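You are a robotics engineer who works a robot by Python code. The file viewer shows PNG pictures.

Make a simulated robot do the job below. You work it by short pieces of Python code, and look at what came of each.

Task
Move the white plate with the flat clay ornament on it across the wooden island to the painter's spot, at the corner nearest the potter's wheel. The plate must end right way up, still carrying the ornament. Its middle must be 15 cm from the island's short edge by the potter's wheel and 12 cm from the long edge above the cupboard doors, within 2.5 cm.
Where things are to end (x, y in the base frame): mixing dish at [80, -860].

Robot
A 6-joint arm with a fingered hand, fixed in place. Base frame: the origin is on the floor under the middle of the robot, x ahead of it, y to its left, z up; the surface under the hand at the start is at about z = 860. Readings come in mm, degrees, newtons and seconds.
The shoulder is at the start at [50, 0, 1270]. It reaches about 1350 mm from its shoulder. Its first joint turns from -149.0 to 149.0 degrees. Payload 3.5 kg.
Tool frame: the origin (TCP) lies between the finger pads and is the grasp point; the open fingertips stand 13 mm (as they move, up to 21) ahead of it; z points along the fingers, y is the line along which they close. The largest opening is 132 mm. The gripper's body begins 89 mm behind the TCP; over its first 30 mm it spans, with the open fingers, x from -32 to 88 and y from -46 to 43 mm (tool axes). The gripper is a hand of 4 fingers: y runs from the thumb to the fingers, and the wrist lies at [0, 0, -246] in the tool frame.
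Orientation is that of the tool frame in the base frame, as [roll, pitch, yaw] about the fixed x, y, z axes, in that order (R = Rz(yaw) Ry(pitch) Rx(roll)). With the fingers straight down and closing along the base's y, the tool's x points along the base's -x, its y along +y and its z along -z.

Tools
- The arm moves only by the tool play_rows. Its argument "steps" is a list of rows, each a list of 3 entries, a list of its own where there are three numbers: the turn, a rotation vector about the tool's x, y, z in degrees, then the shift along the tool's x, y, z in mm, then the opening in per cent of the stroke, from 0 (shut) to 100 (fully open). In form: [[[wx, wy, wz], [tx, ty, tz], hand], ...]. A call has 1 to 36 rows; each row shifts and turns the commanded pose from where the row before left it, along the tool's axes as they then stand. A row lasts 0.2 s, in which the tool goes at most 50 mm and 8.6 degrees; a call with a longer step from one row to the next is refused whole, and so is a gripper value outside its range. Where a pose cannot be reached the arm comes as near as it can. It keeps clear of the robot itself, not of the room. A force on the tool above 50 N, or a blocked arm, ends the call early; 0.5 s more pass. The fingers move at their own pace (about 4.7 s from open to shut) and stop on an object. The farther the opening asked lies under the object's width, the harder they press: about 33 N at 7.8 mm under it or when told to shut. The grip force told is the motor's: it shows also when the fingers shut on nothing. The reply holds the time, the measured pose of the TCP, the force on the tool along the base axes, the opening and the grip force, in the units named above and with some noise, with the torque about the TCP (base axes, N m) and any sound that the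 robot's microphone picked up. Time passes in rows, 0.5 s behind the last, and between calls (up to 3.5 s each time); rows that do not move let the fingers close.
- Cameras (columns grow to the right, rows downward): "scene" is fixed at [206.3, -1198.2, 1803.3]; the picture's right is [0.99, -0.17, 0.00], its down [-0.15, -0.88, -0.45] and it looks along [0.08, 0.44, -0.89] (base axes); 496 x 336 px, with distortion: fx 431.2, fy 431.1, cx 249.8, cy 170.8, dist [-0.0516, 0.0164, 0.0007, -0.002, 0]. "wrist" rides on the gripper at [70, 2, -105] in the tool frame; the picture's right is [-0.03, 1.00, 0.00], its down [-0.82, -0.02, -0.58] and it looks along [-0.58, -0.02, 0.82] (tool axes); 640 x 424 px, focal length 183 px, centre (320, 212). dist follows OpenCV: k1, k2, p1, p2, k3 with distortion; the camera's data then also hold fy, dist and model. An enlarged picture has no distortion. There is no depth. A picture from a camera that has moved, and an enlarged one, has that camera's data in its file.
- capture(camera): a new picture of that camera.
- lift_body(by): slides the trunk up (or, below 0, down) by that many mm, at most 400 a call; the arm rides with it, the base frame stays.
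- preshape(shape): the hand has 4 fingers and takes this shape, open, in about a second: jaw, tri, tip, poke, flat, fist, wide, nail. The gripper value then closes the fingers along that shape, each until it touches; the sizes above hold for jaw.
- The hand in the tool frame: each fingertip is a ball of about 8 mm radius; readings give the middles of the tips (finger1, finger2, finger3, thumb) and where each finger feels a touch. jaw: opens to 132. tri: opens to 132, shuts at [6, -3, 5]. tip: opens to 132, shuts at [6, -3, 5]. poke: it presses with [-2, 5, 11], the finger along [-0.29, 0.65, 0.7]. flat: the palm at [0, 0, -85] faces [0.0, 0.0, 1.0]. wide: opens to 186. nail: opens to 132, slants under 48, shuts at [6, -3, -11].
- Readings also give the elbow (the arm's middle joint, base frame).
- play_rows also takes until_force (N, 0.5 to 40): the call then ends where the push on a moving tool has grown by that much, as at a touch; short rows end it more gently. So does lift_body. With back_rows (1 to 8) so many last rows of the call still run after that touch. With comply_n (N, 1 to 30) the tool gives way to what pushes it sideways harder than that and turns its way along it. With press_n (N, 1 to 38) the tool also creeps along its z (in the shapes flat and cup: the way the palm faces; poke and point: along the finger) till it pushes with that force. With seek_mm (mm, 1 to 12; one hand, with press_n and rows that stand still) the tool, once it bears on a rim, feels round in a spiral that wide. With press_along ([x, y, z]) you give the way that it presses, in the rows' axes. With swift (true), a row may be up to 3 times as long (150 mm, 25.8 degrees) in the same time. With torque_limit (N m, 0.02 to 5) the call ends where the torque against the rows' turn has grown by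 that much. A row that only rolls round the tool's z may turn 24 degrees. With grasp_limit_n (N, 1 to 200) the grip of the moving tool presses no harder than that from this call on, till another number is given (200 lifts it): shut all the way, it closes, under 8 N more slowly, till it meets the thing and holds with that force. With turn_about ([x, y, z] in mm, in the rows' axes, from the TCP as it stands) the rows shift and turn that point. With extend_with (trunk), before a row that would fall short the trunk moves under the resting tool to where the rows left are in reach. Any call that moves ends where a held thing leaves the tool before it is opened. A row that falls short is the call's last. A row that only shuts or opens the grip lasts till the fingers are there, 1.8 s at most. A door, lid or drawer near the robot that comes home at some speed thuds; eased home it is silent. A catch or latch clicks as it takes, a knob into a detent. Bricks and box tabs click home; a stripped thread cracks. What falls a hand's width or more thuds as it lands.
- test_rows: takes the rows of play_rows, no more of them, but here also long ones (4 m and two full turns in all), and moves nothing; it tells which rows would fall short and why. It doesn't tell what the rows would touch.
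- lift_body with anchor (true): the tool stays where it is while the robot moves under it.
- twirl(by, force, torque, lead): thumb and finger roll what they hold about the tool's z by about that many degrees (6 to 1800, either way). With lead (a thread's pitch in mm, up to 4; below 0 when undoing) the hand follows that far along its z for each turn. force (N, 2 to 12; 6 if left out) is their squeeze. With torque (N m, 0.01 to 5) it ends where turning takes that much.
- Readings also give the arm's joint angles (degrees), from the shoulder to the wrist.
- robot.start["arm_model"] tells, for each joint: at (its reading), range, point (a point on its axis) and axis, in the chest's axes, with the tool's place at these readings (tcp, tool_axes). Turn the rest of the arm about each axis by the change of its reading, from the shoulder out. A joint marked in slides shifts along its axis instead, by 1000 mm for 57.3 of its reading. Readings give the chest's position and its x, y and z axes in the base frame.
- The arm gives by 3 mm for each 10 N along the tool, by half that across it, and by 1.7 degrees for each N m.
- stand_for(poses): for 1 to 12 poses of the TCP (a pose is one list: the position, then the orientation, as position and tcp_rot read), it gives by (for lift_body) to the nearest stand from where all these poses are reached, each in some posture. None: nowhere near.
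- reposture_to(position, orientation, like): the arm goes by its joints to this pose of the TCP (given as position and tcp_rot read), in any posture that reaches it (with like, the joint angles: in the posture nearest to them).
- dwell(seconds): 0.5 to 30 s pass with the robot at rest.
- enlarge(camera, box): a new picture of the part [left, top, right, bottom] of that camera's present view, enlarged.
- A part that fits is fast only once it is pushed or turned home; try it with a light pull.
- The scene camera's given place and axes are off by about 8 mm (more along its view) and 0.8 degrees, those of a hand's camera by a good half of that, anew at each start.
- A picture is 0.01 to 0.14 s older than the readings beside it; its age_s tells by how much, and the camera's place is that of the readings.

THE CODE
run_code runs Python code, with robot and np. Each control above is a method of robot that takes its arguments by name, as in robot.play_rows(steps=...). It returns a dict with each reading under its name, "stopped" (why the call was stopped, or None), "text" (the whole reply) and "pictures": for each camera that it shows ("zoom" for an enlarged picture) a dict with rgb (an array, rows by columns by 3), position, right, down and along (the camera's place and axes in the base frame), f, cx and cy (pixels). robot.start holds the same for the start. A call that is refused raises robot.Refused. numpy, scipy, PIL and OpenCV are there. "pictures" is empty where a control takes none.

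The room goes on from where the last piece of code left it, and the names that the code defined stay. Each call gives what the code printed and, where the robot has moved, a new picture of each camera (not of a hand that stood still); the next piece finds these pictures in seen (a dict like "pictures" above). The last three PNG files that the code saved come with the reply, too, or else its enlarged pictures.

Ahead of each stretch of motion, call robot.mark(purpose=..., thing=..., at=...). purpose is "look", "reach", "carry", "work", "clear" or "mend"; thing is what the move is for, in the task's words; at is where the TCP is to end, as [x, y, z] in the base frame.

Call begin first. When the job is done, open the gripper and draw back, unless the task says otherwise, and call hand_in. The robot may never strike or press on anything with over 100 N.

Request:
begin()

```text
The code runs in /workdir/runs/start0.
time_s: 0.0
position: [149.8, -793.6, 1023.4]
tcp_rot: [180.0, -0.1, 179.7]
contact_force: [-0.8, 0.4, -0.1]
moment: [0.02, 0.03, 0.05]
gripper_width: 131.7
grasp_force: 0.1
shape: jaw
fingertips: [[18.1, 73.4, 5.5], [-18.0, 74.4, 5.9], [-18.0, -74.0, 5.2], [17.8, -74.0, 5.2]]
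joint angles: [82.8, 0.0, 8.6, 9.7, -0.1, -90.0, -172.5]
elbow: [135.6, -694.9, 1270.6]
trunk travel left (down, up): [-935.0, 35.0]
chest position: [-0.7, 0.3, 1268.9]
chest axes: [[1.0, 0.0, 0.0], [0.0, 1.0, 0.0], [0.0, 0.0, 1.0]]
at 0 s; pictures: scene, wrist
```

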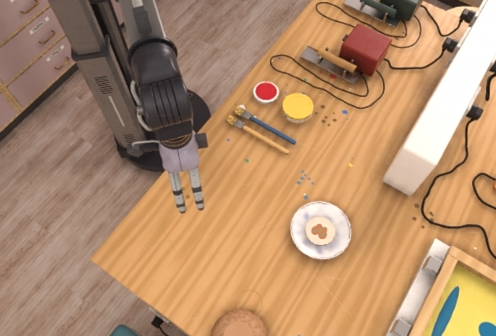

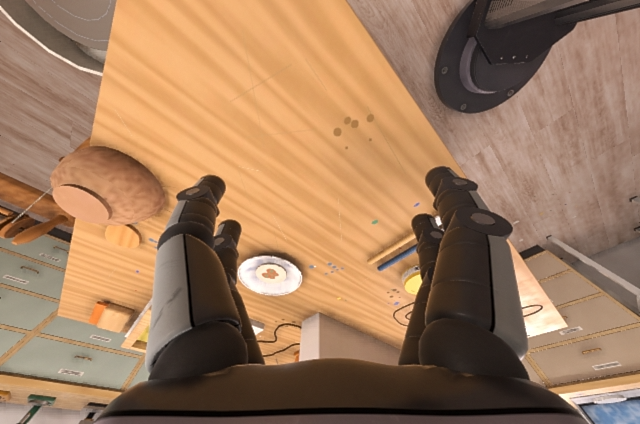

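```python
import numpy as np, cv2
from PIL import Image
print({k:v for k,v in robot.start.items() if k not in('pictures','text')})
for k,p in robot.start['pictures'].items():
    print(k,{a:b for a,b in p.items() if a!='rgb'})
P=robot.start['pictures']
Image.fromarray(P['scene']['rgb']).resize((1488,1008),Image.LANCZOS).save('s.png')
Image.fromarray(P['wrist']['rgb']).resize((1600,1060),Image.LANCZOS).save('w.png')
z=robot.enlarge(camera='scene',box=[280,195,364,265])
print({a:b for a,b in z['pictures']['zoom'].items() if a!='rgb'}, z['pictures']['zoom']['rgb'].shape)
Image.fromarray(z['pictures']['zoom']['rgb']).save('z.png')
```

```text
{'stopped': None, 'time_s': 0.0, 'position': [149.8, -793.6, 1023.4], 'tcp_rot': [180.0, -0.1, 179.7], 'contact_force': [-0.8, 0.4, -0.1], 'moment': [0.02, 0.03, 0.05], 'gripper_width': 131.7, 'grasp_force': 0.1, 'shape': 'jaw', 'fingertips': [[18.1, 73.4, 5.5], [-18.0, 74.4, 5.9], [-18.0, -74.0, 5.2], [17.8, -74.0, 5.2]], 'joint angles': [82.8, 0.0, 8.6, 9.7, -0.1, -90.0, -172.5], 'elbow': [135.6, -694.9, 1270.6], 'trunk travel left (down, up)': [-935.0, 35.0], 'chest position': [-0.7, 0.3, 1268.9], 'chest axes': [[1.0, 0.0, 0.0], [0.0, 1.0, 0.0], [0.0, 0.0, 1.0]], 'arm_model': {'at': [82.8, 0.0, 8.6, 9.73, -0.1, -90.0, -172.46], 'range': [[-147.0, 147.0], [0.0, 0.0], [0.0, 18.0], [0.0, 18.0], [-164.0, 164.0], [-115.0, 115.0], [-172.0, 172.0]], 'point': [[50.0, 0.0, -110.0], [50.0, 0.0, 0.0], [114.0, -506.1, 0.0], [137.8, -694.4, 0.0], [137.8, -694.4, 0.0], [150.3, -793.6, 0.0], [150.2, -793.6, -65.0]], 'axis': [[0.0, 0.0, -1.0], [0.0, 0.0, 0.0], [0.1254, -0.9921, 0.0], [0.1254, -0.9921, 0.0], [0.1254, -0.9921, 0.0], [-0.9921, -0.1254, 0.0018], [-0.0017, -0.0002, -1.0]], 'slides': [False, False, True, True, False, False, False], 'tcp':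 [149.9, -793.6, -246.3], 'tool_axes': [[-1.0, 0.0059, 0.0017], [0.0059, 1.0, -0.0002], [-0.0017, -0.0002, -1.0]]}}
scene {'position': array([  206.3, -1198.2,  1803.3]), 'right': array([ 0.9853, -0.171 ,  0.    ]), 'down': array([-0.1526, -0.8793, -0.4512]), 'along': array([ 0.0771,  0.4445, -0.8924]), 'f': 431.2, 'cx': 249.8, 'cy': 170.8, 'fy': 431.1, 'dist': array([-0.0516,  0.0164,  0.0007, -0.002 ,  0.    ]), 'model': 'radial', 'age_s': 0.114}
wrist {'position': array([  79.9, -791.3, 1129. ]), 'right': array([ 3.050e-02,  9.995e-01, -9.000e-04]), 'down': array([ 0.8171, -0.0245,  0.576 ]), 'along': array([ 0.5757, -0.0184, -0.8174]), 'f': 182.8, 'cx': 320.0, 'cy': 212.0, 'age_s': 0.018}
{'position': array([  206.3, -1198.2,  1803.3]), 'right': array([ 0.9853, -0.171 ,  0.    ]), 'down': array([-0.1526, -0.8793, -0.4512]), 'along': array([ 0.0771,  0.4445, -0.8924]), 'f': 2020.6, 'cx': -92.7, 'cy': -113.8, 'age_s': 0.114} (331, 496, 3)
at 0 s; pictures: s.png, w.png, z.png
```

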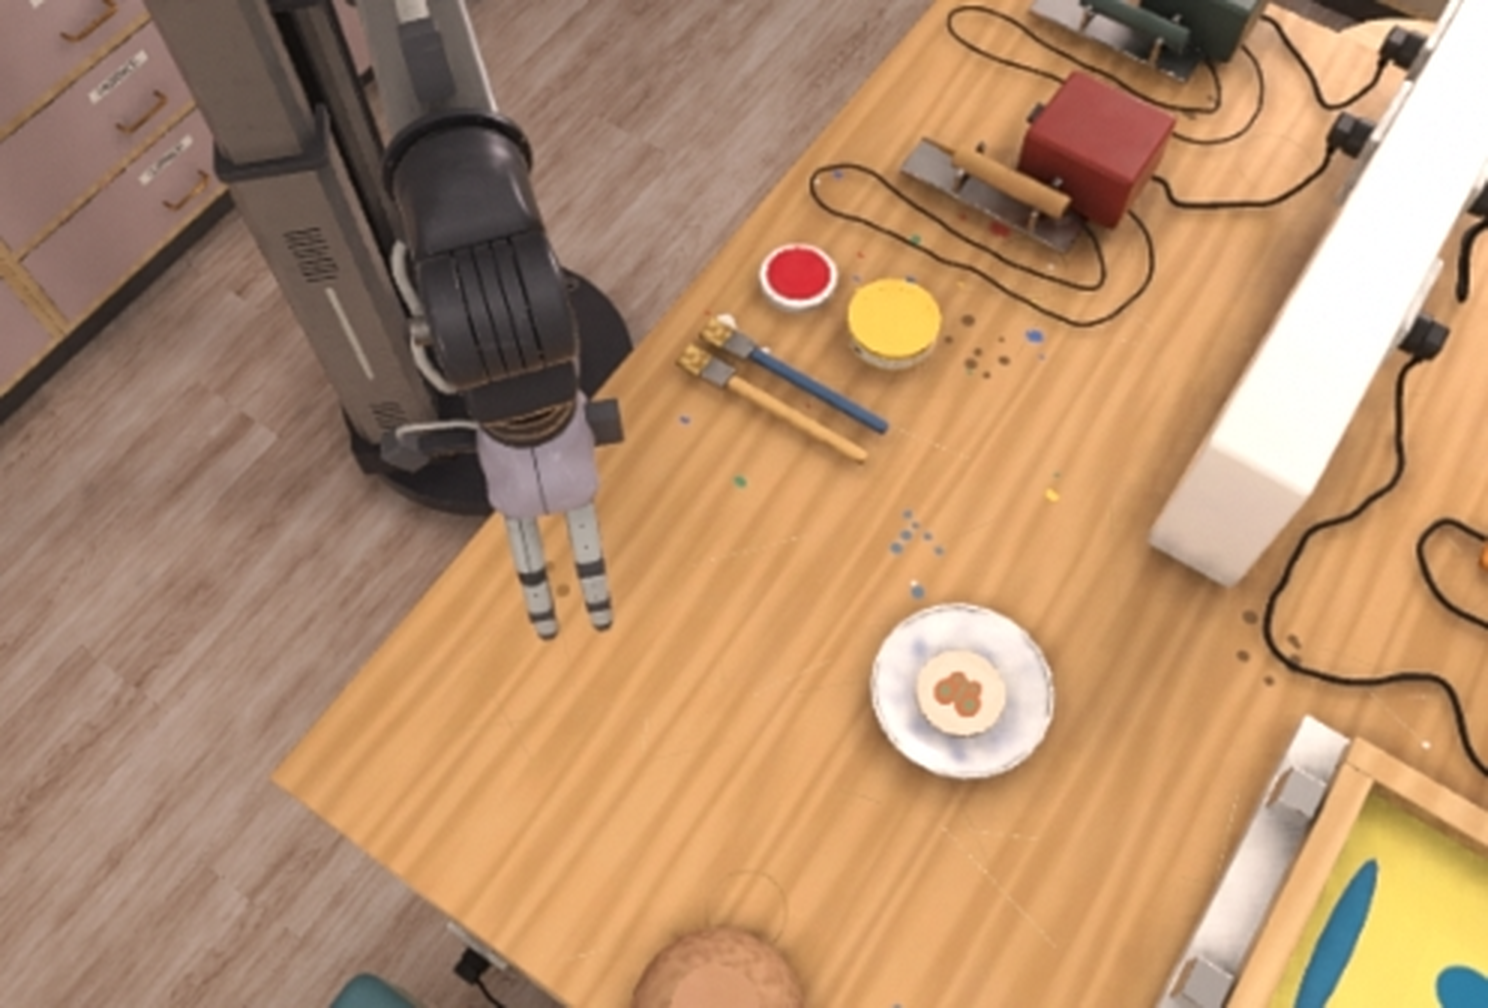

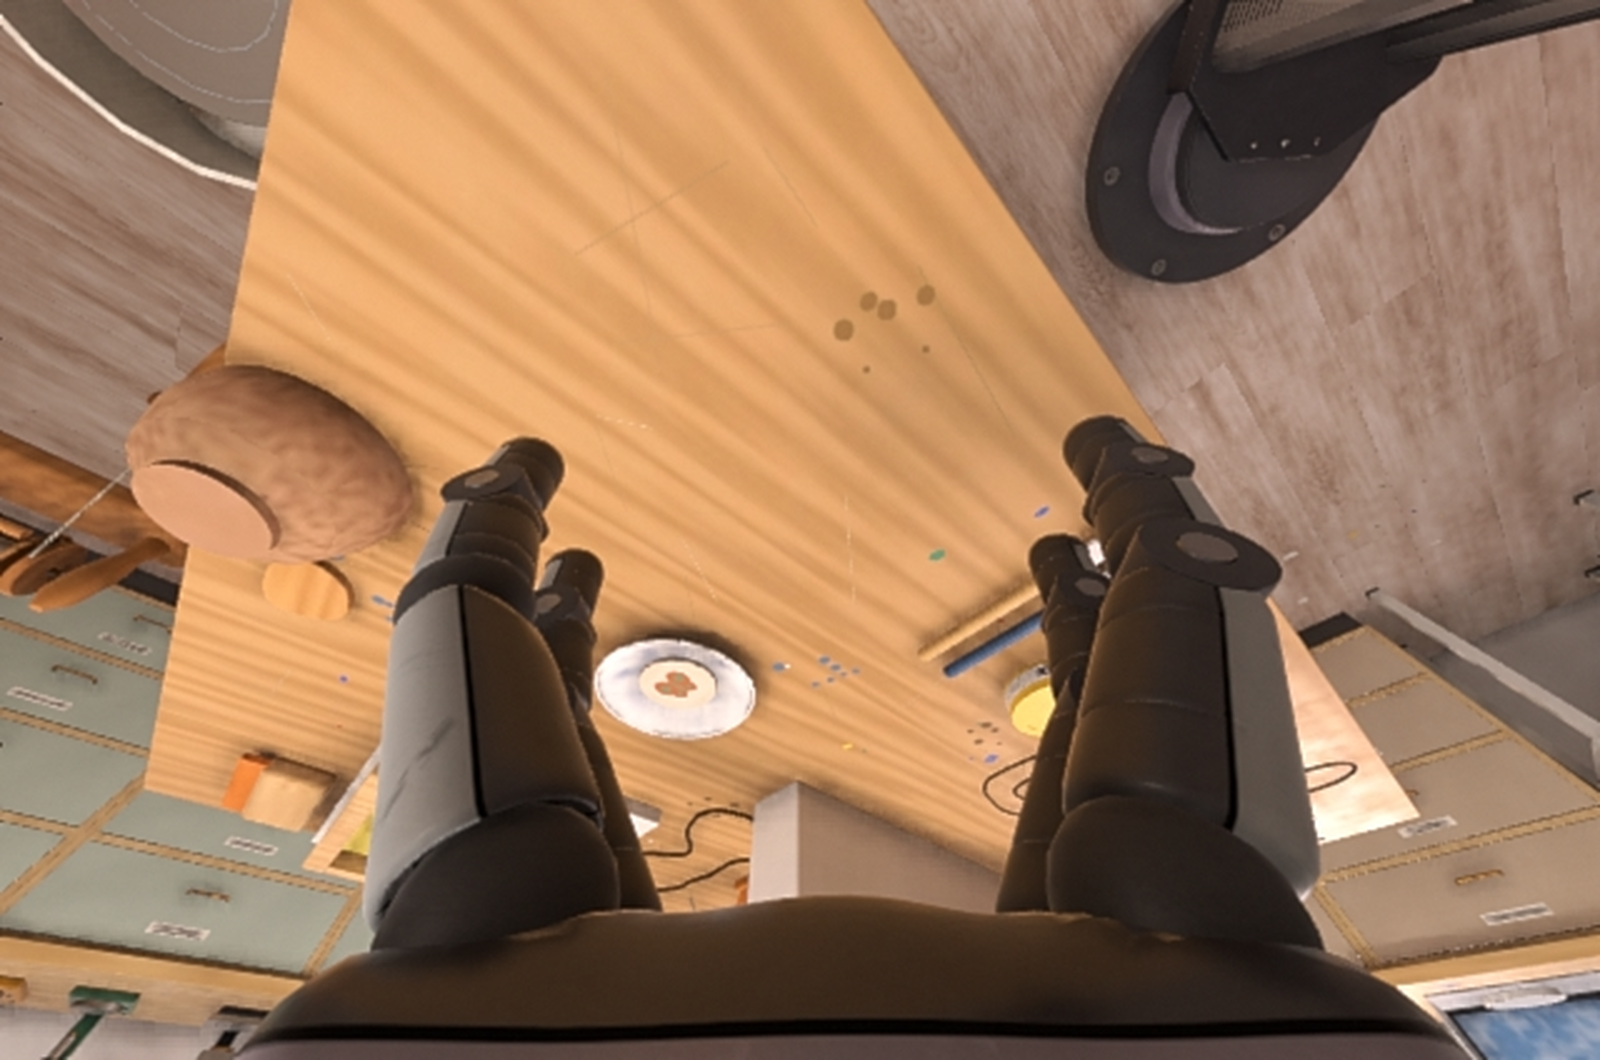

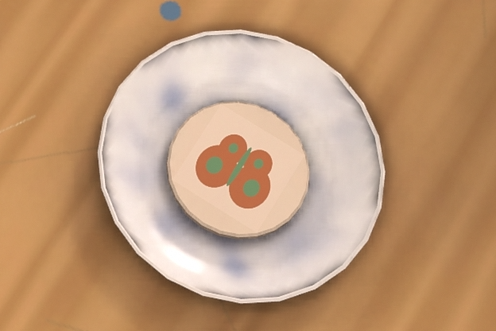

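```python
def ray(p,u,v):
    if 'dist' in p and p['dist'] is not None:
        K=np.array([[p['f'],0,p['cx']],[0,p.get('fy',p['f']),p['cy']],[0,0,1.]])
        x,y=cv2.undistortPoints(np.array([[[u,v]]],float),K,np.array(p['dist'],float))[0,0]
    else:
        x=(u-p['cx'])/p['f'];y=(v-p['cy'])/p.get('fy',p['f'])
    d=np.array(p['right'])*x+np.array(p['down'])*y+np.array(p['along'])
    return np.array(p['position'],float),d/np.linalg.norm(d)
def onz(p,u,v,z):
    o,d=ray(p,u,v);return o+d*(z-o[2])/d[2]
def proj(p,X):
    X=np.atleast_2d(X)-np.array(p['position']);c=np.stack([X@p['right'],X@p['down'],X@p['along']],1)
    if 'dist' in p:
        K=np.array([[p['f'],0,p['cx']],[0,p.get('fy',p['f']),p['cy']],[0,0,1.]])
        return cv2.projectPoints(c,np.zeros(3),np.zeros(3),K,np.array(p['dist'],float))[0][:,0]
    return np.stack([p['cx']+p['f']*c[:,0]/c[:,2],p['cy']+p['f']*c[:,1]/c[:,2]],1)
def tri(*obs):
    A=np.zeros((3,3));b=np.zeros(3)
    for p,u,v in obs:
        o,d=ray(p,u,v);M=np.eye(3)-np.outer(d,d);A+=M;b+=M@o
    X=np.linalg.solve(A,b)
    return X,[np.linalg.norm(np.cross(X-ray(*o)[0],ray(*o)[1])) for o in obs]
np.set_printoptions(precision=1,suppress=True)
S=P['scene'];W=P['wrist'];Z=z['pictures']['zoom']
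for uv in [(98,155),(384,178),(235,30),(250,303),(239,168)]: print(uv,onz(Z,*uv,880))
print('corner',onz(S,272/3,776/3,860))
for uv in [(500,515),(700,285),(930,5),(567,1005)]: print(onz(S,uv[0]/3,uv[1]/3,860))
for uv in [(291,2),(227,350),(148,785),(866,2),(1140,410),(1417,815)]: print('w',onz(W,uv[0]/2.5,uv[1]/2.5,860))
print(tri((S,740/3,482/3),(W,937/2.5,555/2.5)))
print(tri((S,685/3,420/3),(W,1041/2.5,512/2.5)))
print(tri((S,918/3,592/3),(W,780/2.5,666/2.5)))
print(tri((S,960/3,692/3),(W,677/2.5,683/2.5)))
zw=robot.enlarge(camera='wrist',box=[225,240,325,306])['pictures']['zoom']
Image.fromarray(zw['rgb']).resize((1280,int(zw['rgb'].shape[0]*1280/zw['rgb'].shape[1])),Image.LANCZOS).save('zw.png')
print(zw['rgb'].shape)
zc=robot.enlarge(camera='scene',box=[70,216,250,336])['pictures']['zoom']
Image.fromarray(zc['rgb']).resize((992,662),Image.LANCZOS).save('zc.png')
Image.fromarray(Z['rgb']).resize((1488,993),Image.LANCZOS).save('z.png')
```

```text
(98, 155) [ 351.5 -896.3  880. ]
(384, 178) [ 483.5 -930.9  880. ]
(235, 30) [ 432.  -844.5  880. ]
(250, 303) [ 405.6 -978.9  880. ]
(239, 168) [ 416.6 -914.3  880. ]
corner [-100.2 -884.4  860. ]
[  86.7 -695.8  860. ]
[ 283.3 -495.1  860. ]
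[ 572.3 -181.9  860. ]
[   99.2 -1081.7   860. ]
w [   6.9 -991.6  860. ]
w [  135.5 -1116.7   860. ]
w [  617.2 -1584.1   860. ]
w [  13.9 -763.3  860. ]
w [ 186.4 -588.3  860. ]
w [739.5 -20.9 860. ]
(array([ 284.7, -702.3,  871.3]), [np.float64(2.667497800610357), np.float64(2.667497800610222)])
(array([ 248.4, -639.4,  875.1]), [np.float64(1.7891678249649707), np.float64(1.7891678249650067)])
(array([ 407.2, -821.5,  868.4]), [np.float64(2.8418133828291703), np.float64(2.841813382828887)])
(array([ 417.5, -911.5,  877.1]), [np.float64(1.6551642037664052), np.float64(1.6551642037665621)])
(424, 640, 3)
at 0 s; pictures: zw.png, zc.png, z.png
```

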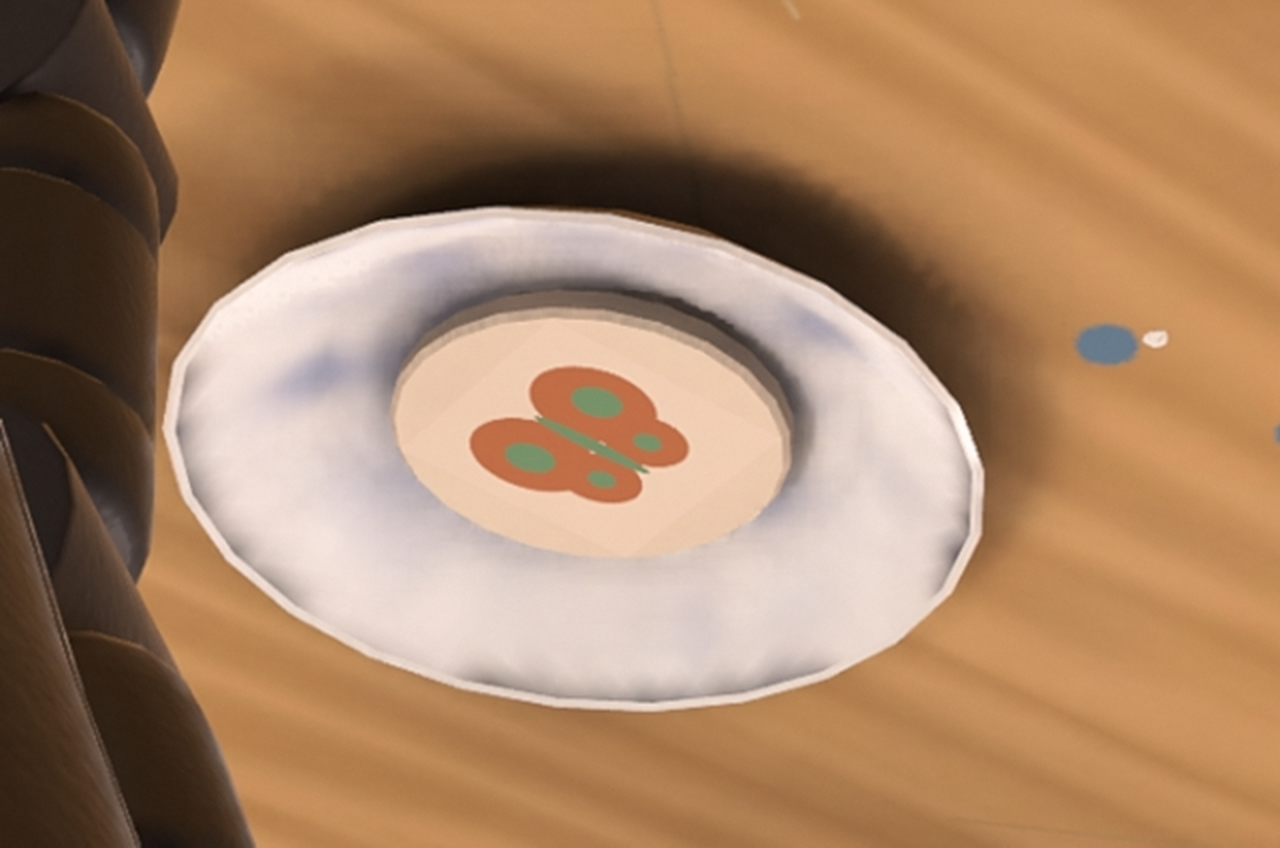

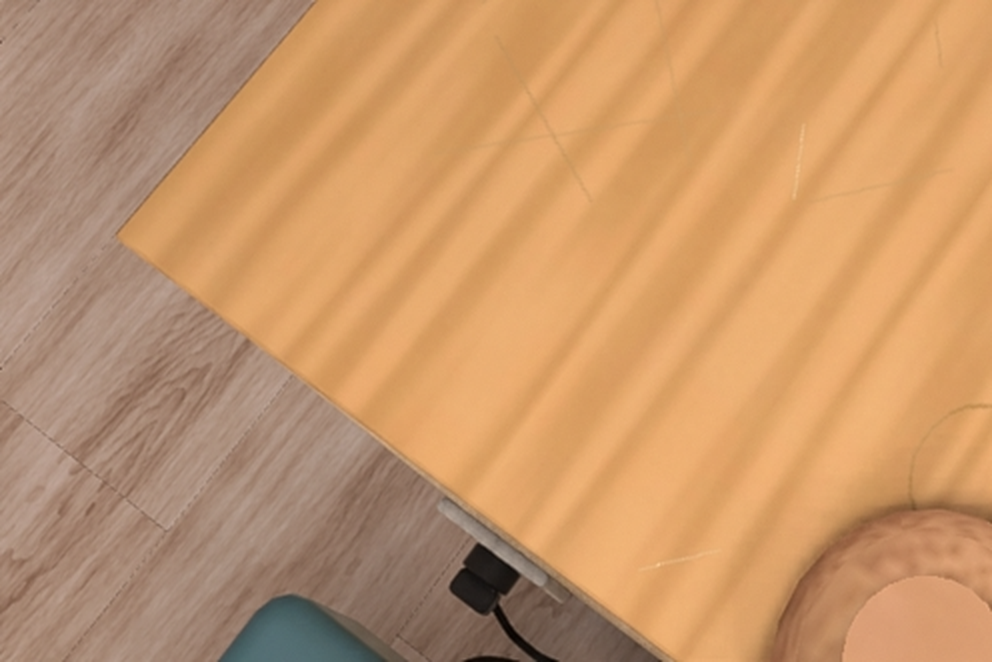

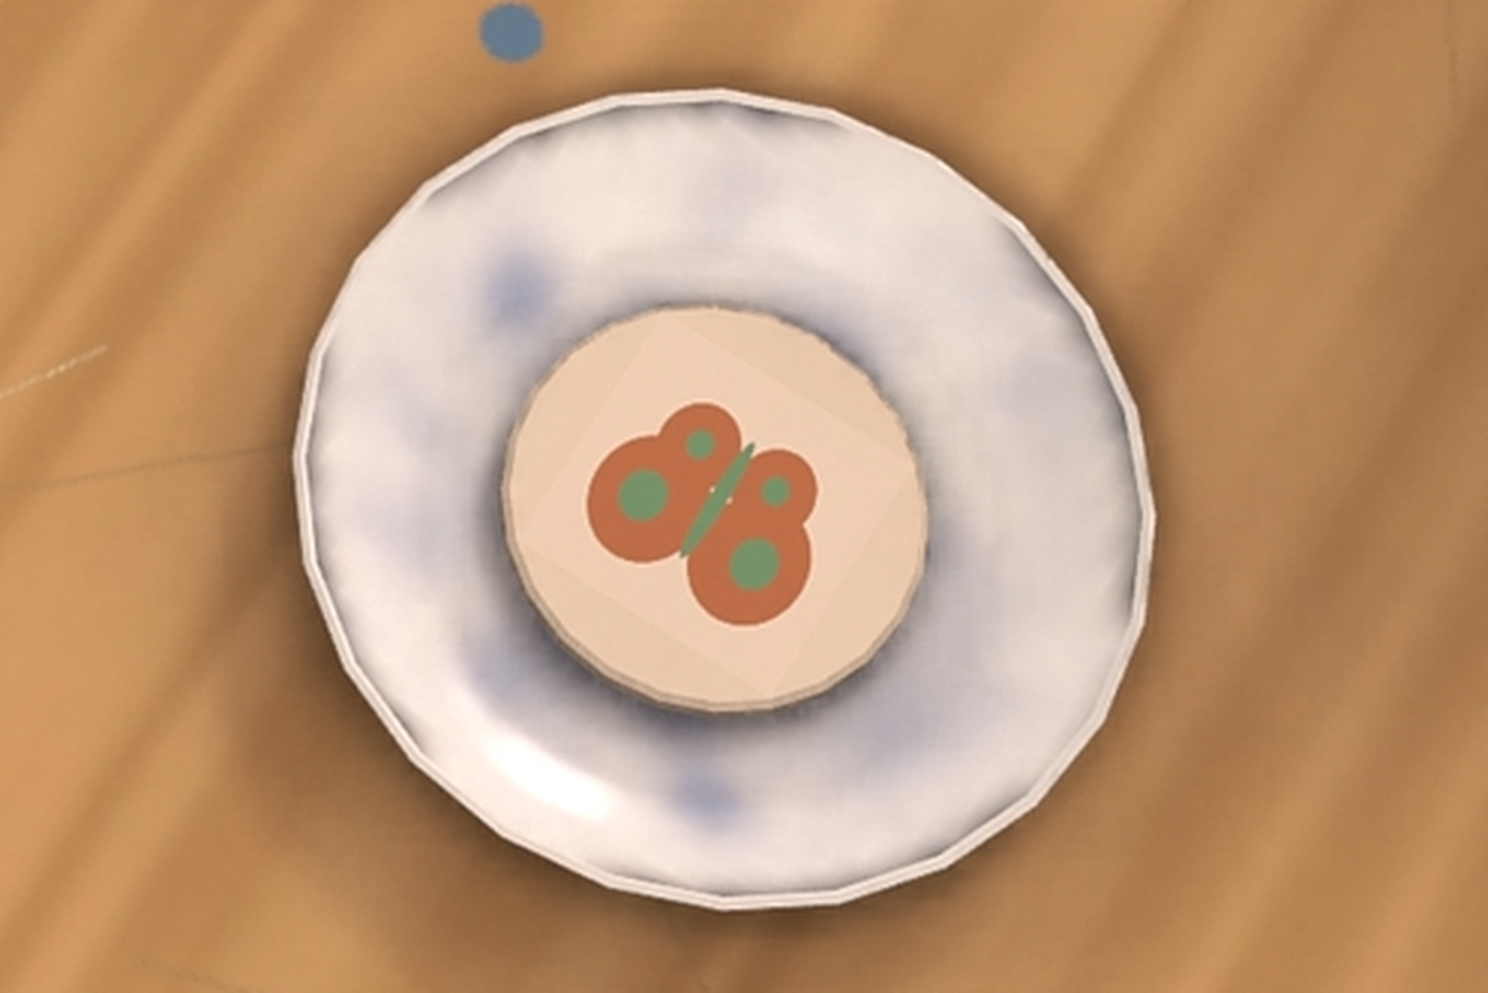

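```python
def zoom(cam,box,name,scale=2):
    q=robot.enlarge(camera=cam,box=box)['pictures']['zoom']
    h,w=q['rgb'].shape[:2]
    if name: Image.fromarray(q['rgb']).resize((w*scale,h*scale),Image.LANCZOS).save(name)
    return q
s1=zoom('scene',[215,115,365,217],'a.png')
w1=zoom('wrist',[295,190,465,303],'b.png')
s2=zoom('scene',[125,130,255,218],'c.png')
```

```text
at 0 s; pictures: a.png, b.png, c.png
```

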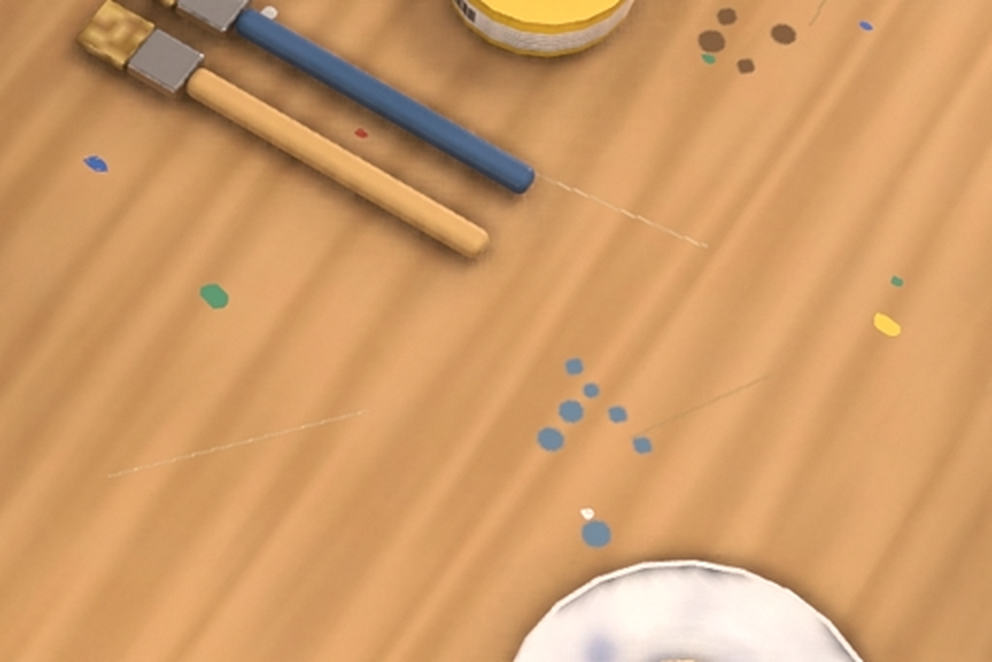

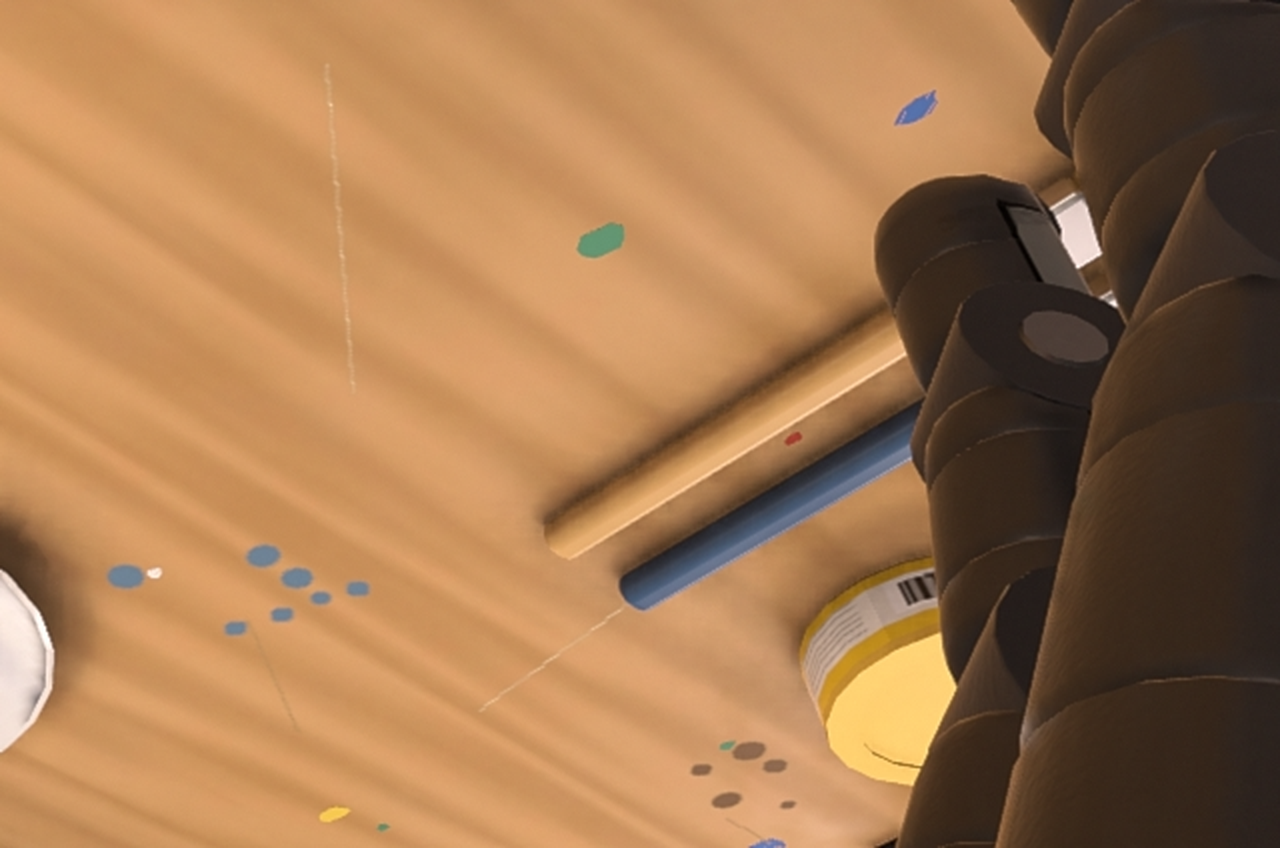

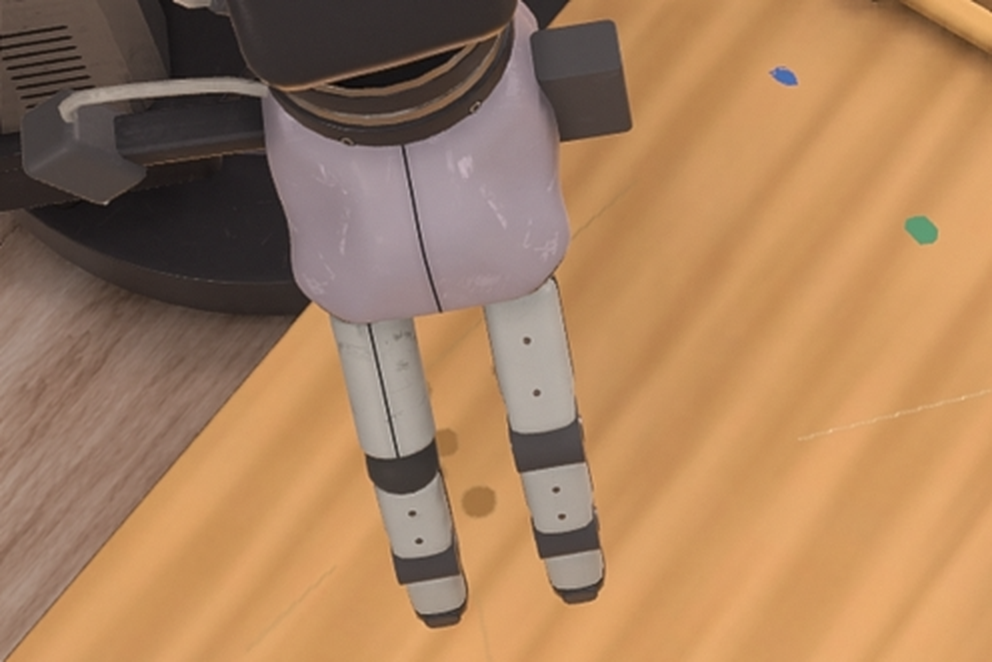

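```python
from scipy.optimize import least_squares
from scipy.spatial.transform import Rotation as Rot
def px(u,v,s): return ((u+.5)/s-.5,(v+.5)/s-.5)
R0=Rot.from_euler('xyz',robot.start['tcp_rot'],degrees=True).as_matrix()
for q in (W,zw,w1): q['cam']='wrist'
for q in (S,Z,zc,s1,s2): q['cam']='scene'
def corr(p,x):
    e=x[0:6] if p['cam']=='scene' else x[6:12]
    C=np.stack([p['right'],p['down'],p['along']],1)
    C2=C@Rot.from_rotvec(np.radians(e[3:])).as_matrix()
    q=dict(p);q['position']=np.array(p['position'])+C@e[:3];q['right'],q['down'],q['along']=C2.T
    return q
pairs=[((95,163),(916,108)),((214,296),(601,240)),((361,133),(793,438)),((596,534),(126,576)),((551,439),(263,555)),((574,366),(358,589)),((642,445),(235,628)),((887,325),(334,814)),((783,34),(726,800)),((712,41),(749,751))]
tabpts=[[(s1,*px(*a,2)),(w1,*px(*b,2))] for a,b in pairs]
tabpts.append([(s2,*px(479,501,2)),(W,*px(843,330,2.5))])
free=[[(Z,*px(643,495,3)),(zw,*px(597,402,2))],[(Z,*px(754,564,3)),(zw,*px(531,458,2))],[(Z,*px(700,444,3)),(zw,*px(647,442,2))],[(Z,*px(775,490,3)),(zw,*px(601,479,2))]]
rimS=[(722,87),(835,109),(937,156),(1022,222),(1092,309),(1138,411),(1156,516),(1145,623),(1105,722),(1037,805),(947,867),(840,903),(725,911),(608,887),(500,837),(410,761),(345,670),(304,566),(293,459),(311,353),(355,260),(424,183),(513,127),(613,94)]
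rimW=[(500,206),(382,220),(286,254),(213,303),(173,362),(164,428),(182,496),(224,560),(288,616),(367,659),(458,690),(555,708),(653,712),(745,703),(829,680),(899,643),(951,595),(981,537),(984,473),(961,405),(908,340),(826,283),(724,239),(613,214)]
rims=[(Z,*px(*a,3)) for a in rimS]+[(zw,*px(*a,2)) for a in rimW]
longE=[(zc,*px(117,236,2)),(zc,*px(316,1,2)),(S,*px(700,285,3)),(S,*px(930,5,3)),(W,*px(866,2,2.5)),(W,*px(1140,410,2.5))]
shortE=[(zc,*px(117,236,2)),(zc,*px(668,660,2)),(W,*px(291,2,2.5)),(W,*px(227,350,2.5))]
def res(x):
    r=list(x[0:3]/[5,5,8])+list(x[3:6]/.5)+list(x[6:9]/[3,3,4])+list(x[9:12]/.3)+[(x[12]-860)/3]
    zt=x[12]
    for ob in tabpts:
        X=[onz(corr(p,x),u,v,zt) for p,u,v in ob];m=np.mean(X,0)
        for a in X: r+=list((a-m)[:2]/.4)
    for p,u,v in rims:
        X=onz(corr(p,x),u,v,x[15]);r.append((np.hypot(*(X[:2]-x[13:15]))-x[16])/.6)
    a=np.radians(x[19]);dl=np.array([np.cos(a),np.sin(a)]);ds=np.array([np.sin(a),-np.cos(a)])
    for p,u,v in longE: r.append((onz(corr(p,x),u,v,zt)[:2]-x[17:19])@ds/2)
    for p,u,v in shortE: r.append((onz(corr(p,x),u,v,zt)[:2]-x[17:19])@dl/2)
    return np.array(r)
x0=np.r_[np.zeros(12),860,417,-913,882,68,-102,-883,45]
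sol=least_squares(res,x0);x=sol.x
np.set_printoptions(precision=2,suppress=True)
print(x,sol.cost);print(np.sqrt(np.diag(np.linalg.inv(sol.jac.T@sol.jac))))
for ob in free: print(tri(*[(corr(p,x),u,v) for p,u,v in ob]))
a=np.radians(x[19]);print('goal',x[17:19]+150*np.array([np.cos(a),np.sin(a)])+120*np.array([np.sin(a),-np.cos(a)]))
```

```text
[   0.7    -4.77   -1.77   -0.19    0.13    0.17   -1.37   -1.88    3.34
    0.41    0.17    0.11  861.62  421.46 -910.8   879.31   69.15 -100.18
 -883.94   45.84] 15.416240888294512
[3.84 3.44 7.16 0.18 0.22 0.24 2.75 2.57 2.87 0.1  0.17 0.21 2.6  3.85
 3.17 2.54 0.57 3.74 3.23 0.29]
(array([ 410.13, -907.58,  871.25]), [np.float64(0.022999308412198226), np.float64(0.02299930841227683)])
(array([ 424.96, -921.89,  871.2 ]), [np.float64(0.05739042184046107), np.float64(0.05739042184050191)])
(array([ 421.28, -900.85,  871.28]), [np.float64(0.10364953860686368), np.float64(0.10364953860694115)])
(array([ 431.25, -910.61,  871.34]), [np.float64(0.1403073456587783), np.float64(0.14030734565887146)])
goal [  90.41 -859.94]
at 0 s; pictures: none, as the robot has not moved
```

```python
def tool_ray(p,u,v,r):
    R=Rot.from_euler('xyz',r['tcp_rot'],degrees=True).as_matrix();o,d=ray(p,u,v)
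    return R.T@(o-np.array(r['position'])),R.T@d
def on_toolx(p,u,v,r,xx):
    o,d=tool_ray(p,u,v,r);return o+d*(xx-o[0])/d[0]
for uv,xx in [((1148,455),27),((1207,547),29),((1098,450),18),((482,480),27),((532,470),18),((1090,583),-9),((1058,560),-18),((547,602),-9),((577,573),-18)]:
    print(uv,on_toolx(W,*px(*uv,2.5),robot.start,xx),on_toolx(corr(W,x),*px(*uv,2.5),robot.start,xx))
f1=zoom('wrist',[390,155,540,255],'a.png');f2=zoom('wrist',[130,165,280,265],'b.png')
for yaw in (180,165,160,150):
    print(yaw,robot.stand_for(poses=[[421,-911,876,180,0,yaw],[85,-860,876,180,0,yaw],[85,-860,1000,180,0,yaw]])['text'])
```

```text
(1148, 455) [ 27.    71.8  -20.17] [ 27.    71.18 -15.79]
(1207, 547) [ 29.    58.97 -53.41] [ 29.    57.82 -49.49]
(1098, 450) [18.   75.93  1.05] [18.   75.56  5.81]
(482, 480) [ 27.   -63.35 -24.62] [ 27.   -64.72 -19.87]
(532, 470) [ 18.   -67.    -3.02] [ 18.   -68.46   2.14]
(1090, 583) [ -9.    72.79 -18.96] [ -9.    72.   -14.55]
(1058, 560) [-18.    76.67   1.26] [-18.    76.06   5.93]
(547, 602) [ -9.   -63.78 -22.32] [ -9.   -65.01 -17.47]
(577, 573) [-18.   -67.78  -0.56] [-18.   -69.04   4.59]
180 by: None
165 by: None
160 by: None
150 by: None
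at 0 s; pictures: scene, wrist, a.png, b.png
```

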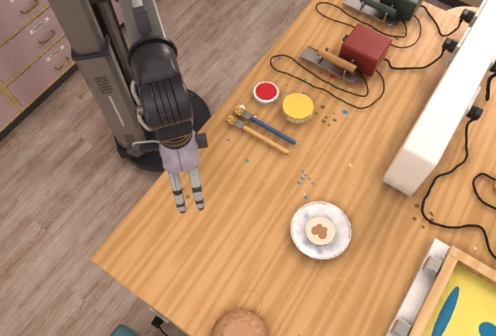

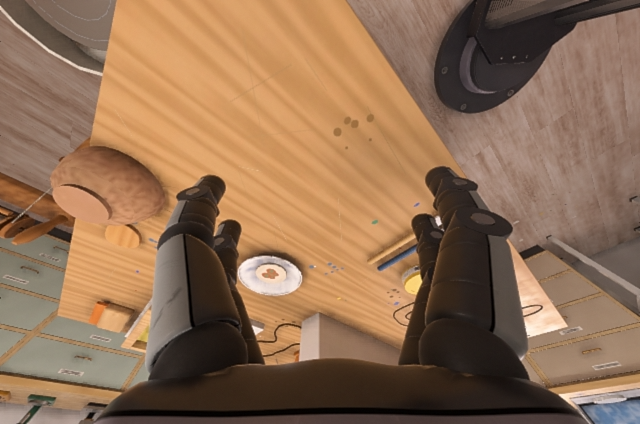

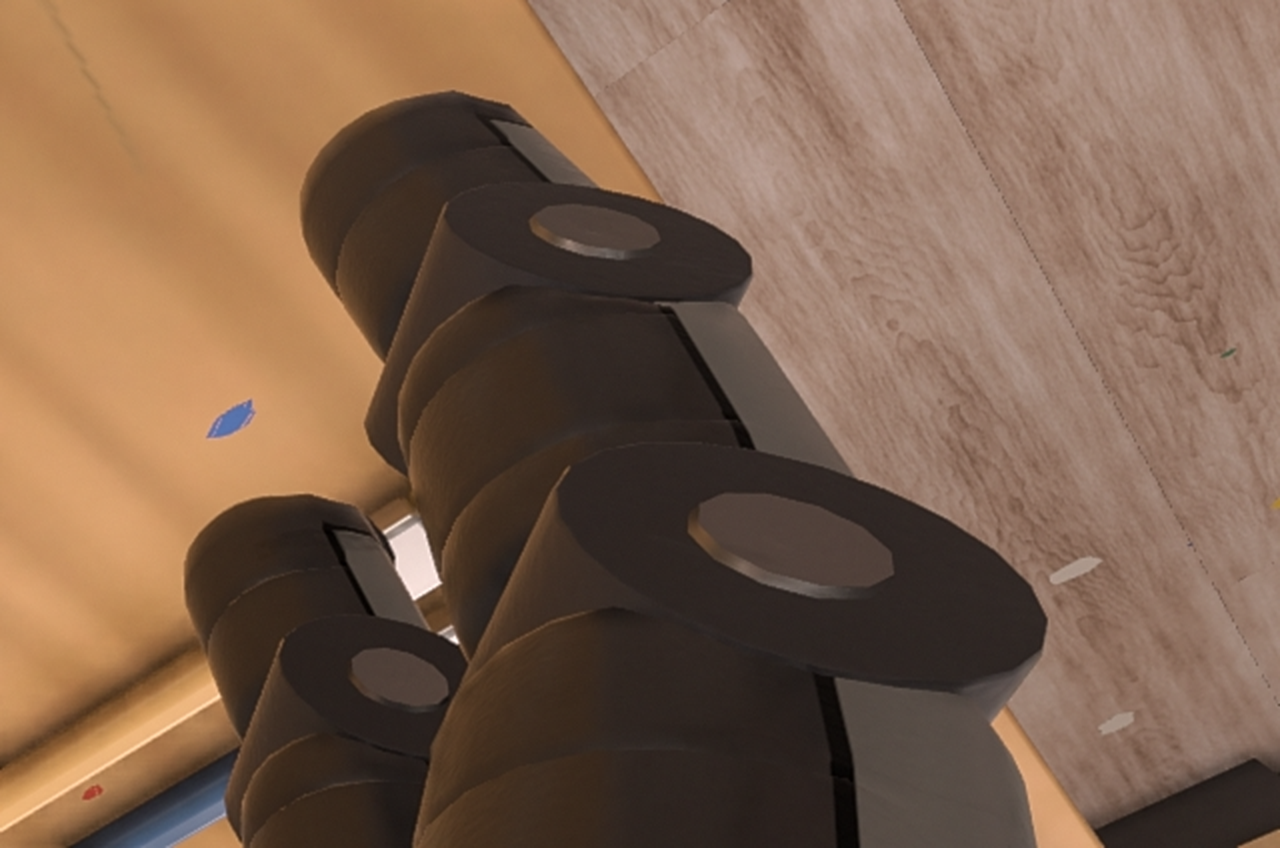

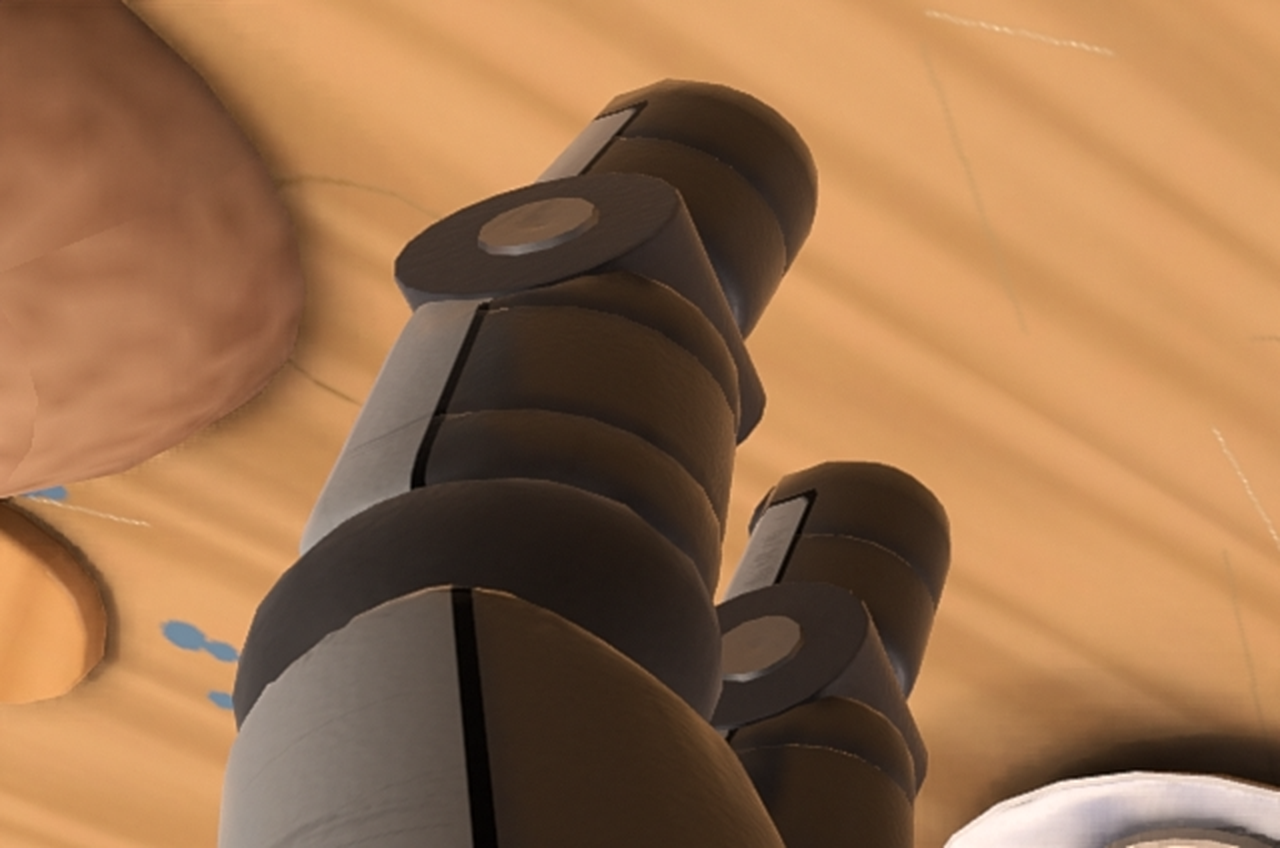

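```python
for yaw in (180,165,160):
    print(yaw,robot.stand_for(poses=[[421,-911,876,180,0,yaw],[85,-860,876,180,0,yaw]])['text'], robot.stand_for(poses=[[421,-911,876,180,0,yaw],[85,-860,900,180,0,yaw]])['text'])
def RR(e): return Rot.from_euler('xyz',e,degrees=True)
def rows_from(p0,R0,poses,hands):
    out=[];p=np.array(p0,float);R=R0
    for (q,Q),h in zip(poses,hands):
        out.append([np.degrees((R.inv()*Q).as_rotvec()).round(4).tolist(),R.inv().apply(np.array(q)-p).round(3).tolist(),float(h)])
        p=np.array(q,float);R=Q
    return out
def line(p0,R0,p1,R1,n,ease=True):
    w=(R0.inv()*R1).as_rotvec();o=[]
    for i in range(1,n+1):
        s=i/n
        if ease: s=.5-.5*np.cos(np.pi*s)
        o.append((np.array(p0)+(np.array(p1)-np.array(p0))*s,R0*Rot.from_rotvec(w*s)))
    return o
p0=np.array(robot.start['position']);Rs=RR(robot.start['tcp_rot']);Rg=RR([180,0,165])
for zz in (1023,990,960,920,876):
    ps=line(p0,Rs,[421,-911,zz],Rg,14)
    print(zz,robot.test_rows(steps=rows_from(p0,Rs,ps,[100]*14))['text'])
```

```text
180 by: None by: None
165 by: None by: None
160 by: None by: None
1023 every row is in reach
fingertips at the last pose, as now bent (base frame): [[423.0, -835.0, 1018.0], [458.0, -844.0, 1018.0], [419.0, -987.0, 1018.0], [385.0, -978.0, 1018.0]]
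990 would fall short: row 3, 4, 5, 6, 7, 8, 9, 10, 11, 13 (row 3: joint 6 at its end (1 is at the shoulder); short by 17.0 mm and 1.0 degrees; no clear posture reaches the last pose from here; with extend_with the robot looks for a place from which the rows are in reach)
fingertips at the last pose, as now bent (base frame): [[423.0, -835.0, 985.0], [458.0, -844.0, 985.0], [419.0, -987.0, 985.0], [385.0, -978.0, 985.0]]
960 would fall short: row 2, 3, 4, 5, 6, 7, 8, 9, 10, 11, 12 (row 2: joint 6 at its end (1 is at the shoulder); short by 7.0 mm and 0.0 degrees; no clear posture reaches the last pose from here; with extend_with the robot looks for a place from which the rows are in reach)
fingertips at the last pose, as now bent (base frame): [[423.0, -835.0, 955.0], [458.0, -844.0, 955.0], [419.0, -987.0, 955.0], [384.0, -978.0, 955.0]]
920 would fall short: row 2, 3, 4, 5, 6, 7, 8, 9, 10, 11, 12, 13 (row 2: joint 6 at its end (1 is at the shoulder); short by 12.0 mm and 1.0 degrees; no clear posture reaches the last pose from here; with extend_with the robot looks for a place from which the rows are in reach)
fingertips at the last pose, as now bent (base frame): [[423.0, -835.0, 915.0], [458.0, -844.0, 915.0], [420.0, -987.0, 915.0], [385.0, -978.0, 915.0]]
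876 would fall short: row 2, 3, 4, 5, 6, 7, 8, 9, 10, 11, 12, 13 (row 2: joint 6 at its end (1 is at the shoulder); short by 13.0 mm and 1.0 degrees; no clear posture reaches the last pose from here; with extend_with the robot looks for a place from which the rows are in reach)
fingertips at the last pose, as now bent (base frame): [[423.0, -835.0, 871.0], [458.0, -844.0, 871.0], [419.0, -987.0, 871.0], [385.0, -978.0, 871.0]]
at 0 s; pictures: scene, wrist
```

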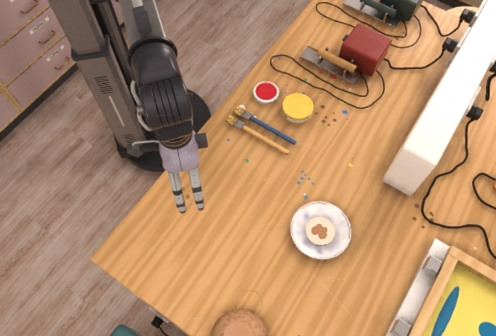

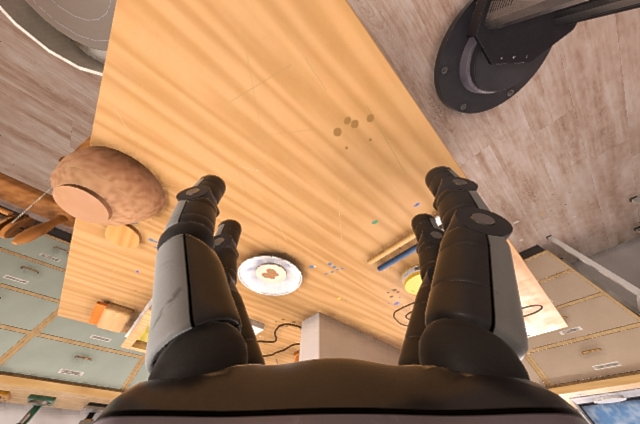

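```python
def T(ps,lab=''):
    print(lab,robot.test_rows(steps=rows_from(p0,Rs,ps,[100]*len(ps)))['text'].split('\n')[0])
T(line(p0,Rs,p0-[0,0,20],Rs,4),'down20')
T(line(p0,Rs,p0-[0,0,100],Rs,6),'down100')
A=line(p0,Rs,[421,-911,1023.4],Rg,14)
for zz in (1010,1000,980,940,876):
    T(A+line([421,-911,1023.4],Rg,[421,-911,zz],Rg,8),'over then down %d'%zz)
for yaw in (165,150,135,120,90):
    Ry=RR([180,0,yaw])
    T(line(p0,Rs,[421,-911,940],Ry,18),'yaw %d'%yaw)
    print([robot.stand_for(poses=[[xx,yy,zz,180,0,yaw]])['text'] for xx,yy,zz in ((421,-911,876),(85,-860,876),(421,-911,1023),(85,-860,1023))])
```

```text
down20 would fall short: row 2, 3 (row 2: joint 6 at its end (1 is at the shoulder); short by 7.0 mm and 0.0 degrees; no clear posture reaches the last pose from here; with extend_with the robot looks for a place from which the rows are in reach)
down100 would fall short: row 1, 2, 3, 4, 5, 6 (row 1: joint 6 at its end (1 is at the shoulder); short by 7.0 mm and 0.0 degrees; the last pose is in reach with the trunk moved by -100.0 mm; with extend_with the robot looks for a place from which the rows are in reach)
over then down 1010 would fall short: row 17 (row 17: the arm can't take that pose from this posture; short by 4.0 mm and 0.0 degrees; no clear posture reaches the last pose from here; with extend_with the robot looks for a place from which the rows are in reach)
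over then down 1000 would fall short: row 17, 18, 19, 20, 22 (row 17: the arm can't take that pose from this posture; short by 4.0 mm and 0.0 degrees; no clear posture reaches the last pose from here; with extend_with the robot looks for a place from which the rows are in reach)
over then down 980 would fall short: row 16, 17, 18, 19, 20, 21 (row 16: the arm can't take that pose from this posture; short by 6.0 mm and 0.0 degrees; no clear posture reaches the last pose from here; with extend_with the robot looks for a place from which the rows are in reach)
over then down 940 would fall short: row 16, 17, 18, 19, 20, 21, 22 (row 16: the arm can't take that pose from this posture; short by 8.0 mm and 0.0 degrees; no clear posture reaches the last pose from here; with extend_with the robot looks for a place from which the rows are in reach)
over then down 876 would fall short: row 15, 16, 17, 18, 19, 20, 21, 22 (row 15: the arm can't take that pose from this posture; short by 5.0 mm and 0.0 degrees; no clear posture reaches the last pose from here; with extend_with the robot looks for a place from which the rows are in reach)
yaw 165 would fall short: row 3, 4, 5, 6, 7, 8, 9, 10, 11, 12, 13, 14, 15, 16, 18 (row 3: joint 6 at its end (1 is at the shoulder); short by 12.0 mm and 1.0 degrees; no clear posture reaches the last pose from here; with extend_with the robot looks for a place from which the rows are in reach)
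['by: None', 'by: None', 'by: 0.0', 'by: 0.0']
yaw 150 would fall short: row 3, 4, 5, 6, 7, 8, 9, 10, 11, 12, 13, 14, 15, 16, 18 (row 3: joint 6 at its end (1 is at the shoulder); short by 12.0 mm and 1.0 degrees; no clear posture reaches the last pose from here; with extend_with the robot looks for a place from which the rows are in reach)
['by: None', 'by: None', 'by: 0.0', 'by: 0.0']
yaw 135 would fall short: row 3, 4, 5, 6, 7, 8, 9, 10, 11, 12, 13, 14, 15, 16, 18 (row 3: joint 6 at its end (1 is at the shoulder); short by 12.0 mm and 2.0 degrees; no clear posture reaches the last pose from here; with extend_with the robot looks for a place from which the rows are in reach)
['by: None', 'by: None', 'by: 0.0', 'by: 0.0']
yaw 120 would fall short: row 3, 4, 5, 6, 7, 8, 9, 10, 11, 12, 13, 14, 15, 16, 18 (row 3: the arm can't take that pose from this posture; short by 12.0 mm and 2.0 degrees; no clear posture reaches the last pose from here; with extend_with the robot looks for a place from which the rows are in reach)
['by: None', 'by: None', 'by: 0.0', 'by: 0.0']
yaw 90 would fall short: row 3, 4, 5, 6, 7, 8, 9, 10, 11, 12, 13, 14, 15, 16, 18 (row 3: the arm can't take that pose from this posture; short by 12.0 mm and 3.0 degrees; no clear posture reaches the last pose from here; with extend_with the robot looks for a place from which the rows are in reach)
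['by: None', 'by: None', 'by: 0.0', 'by: 0.0']
at 0 s; pictures: scene, wrist
```

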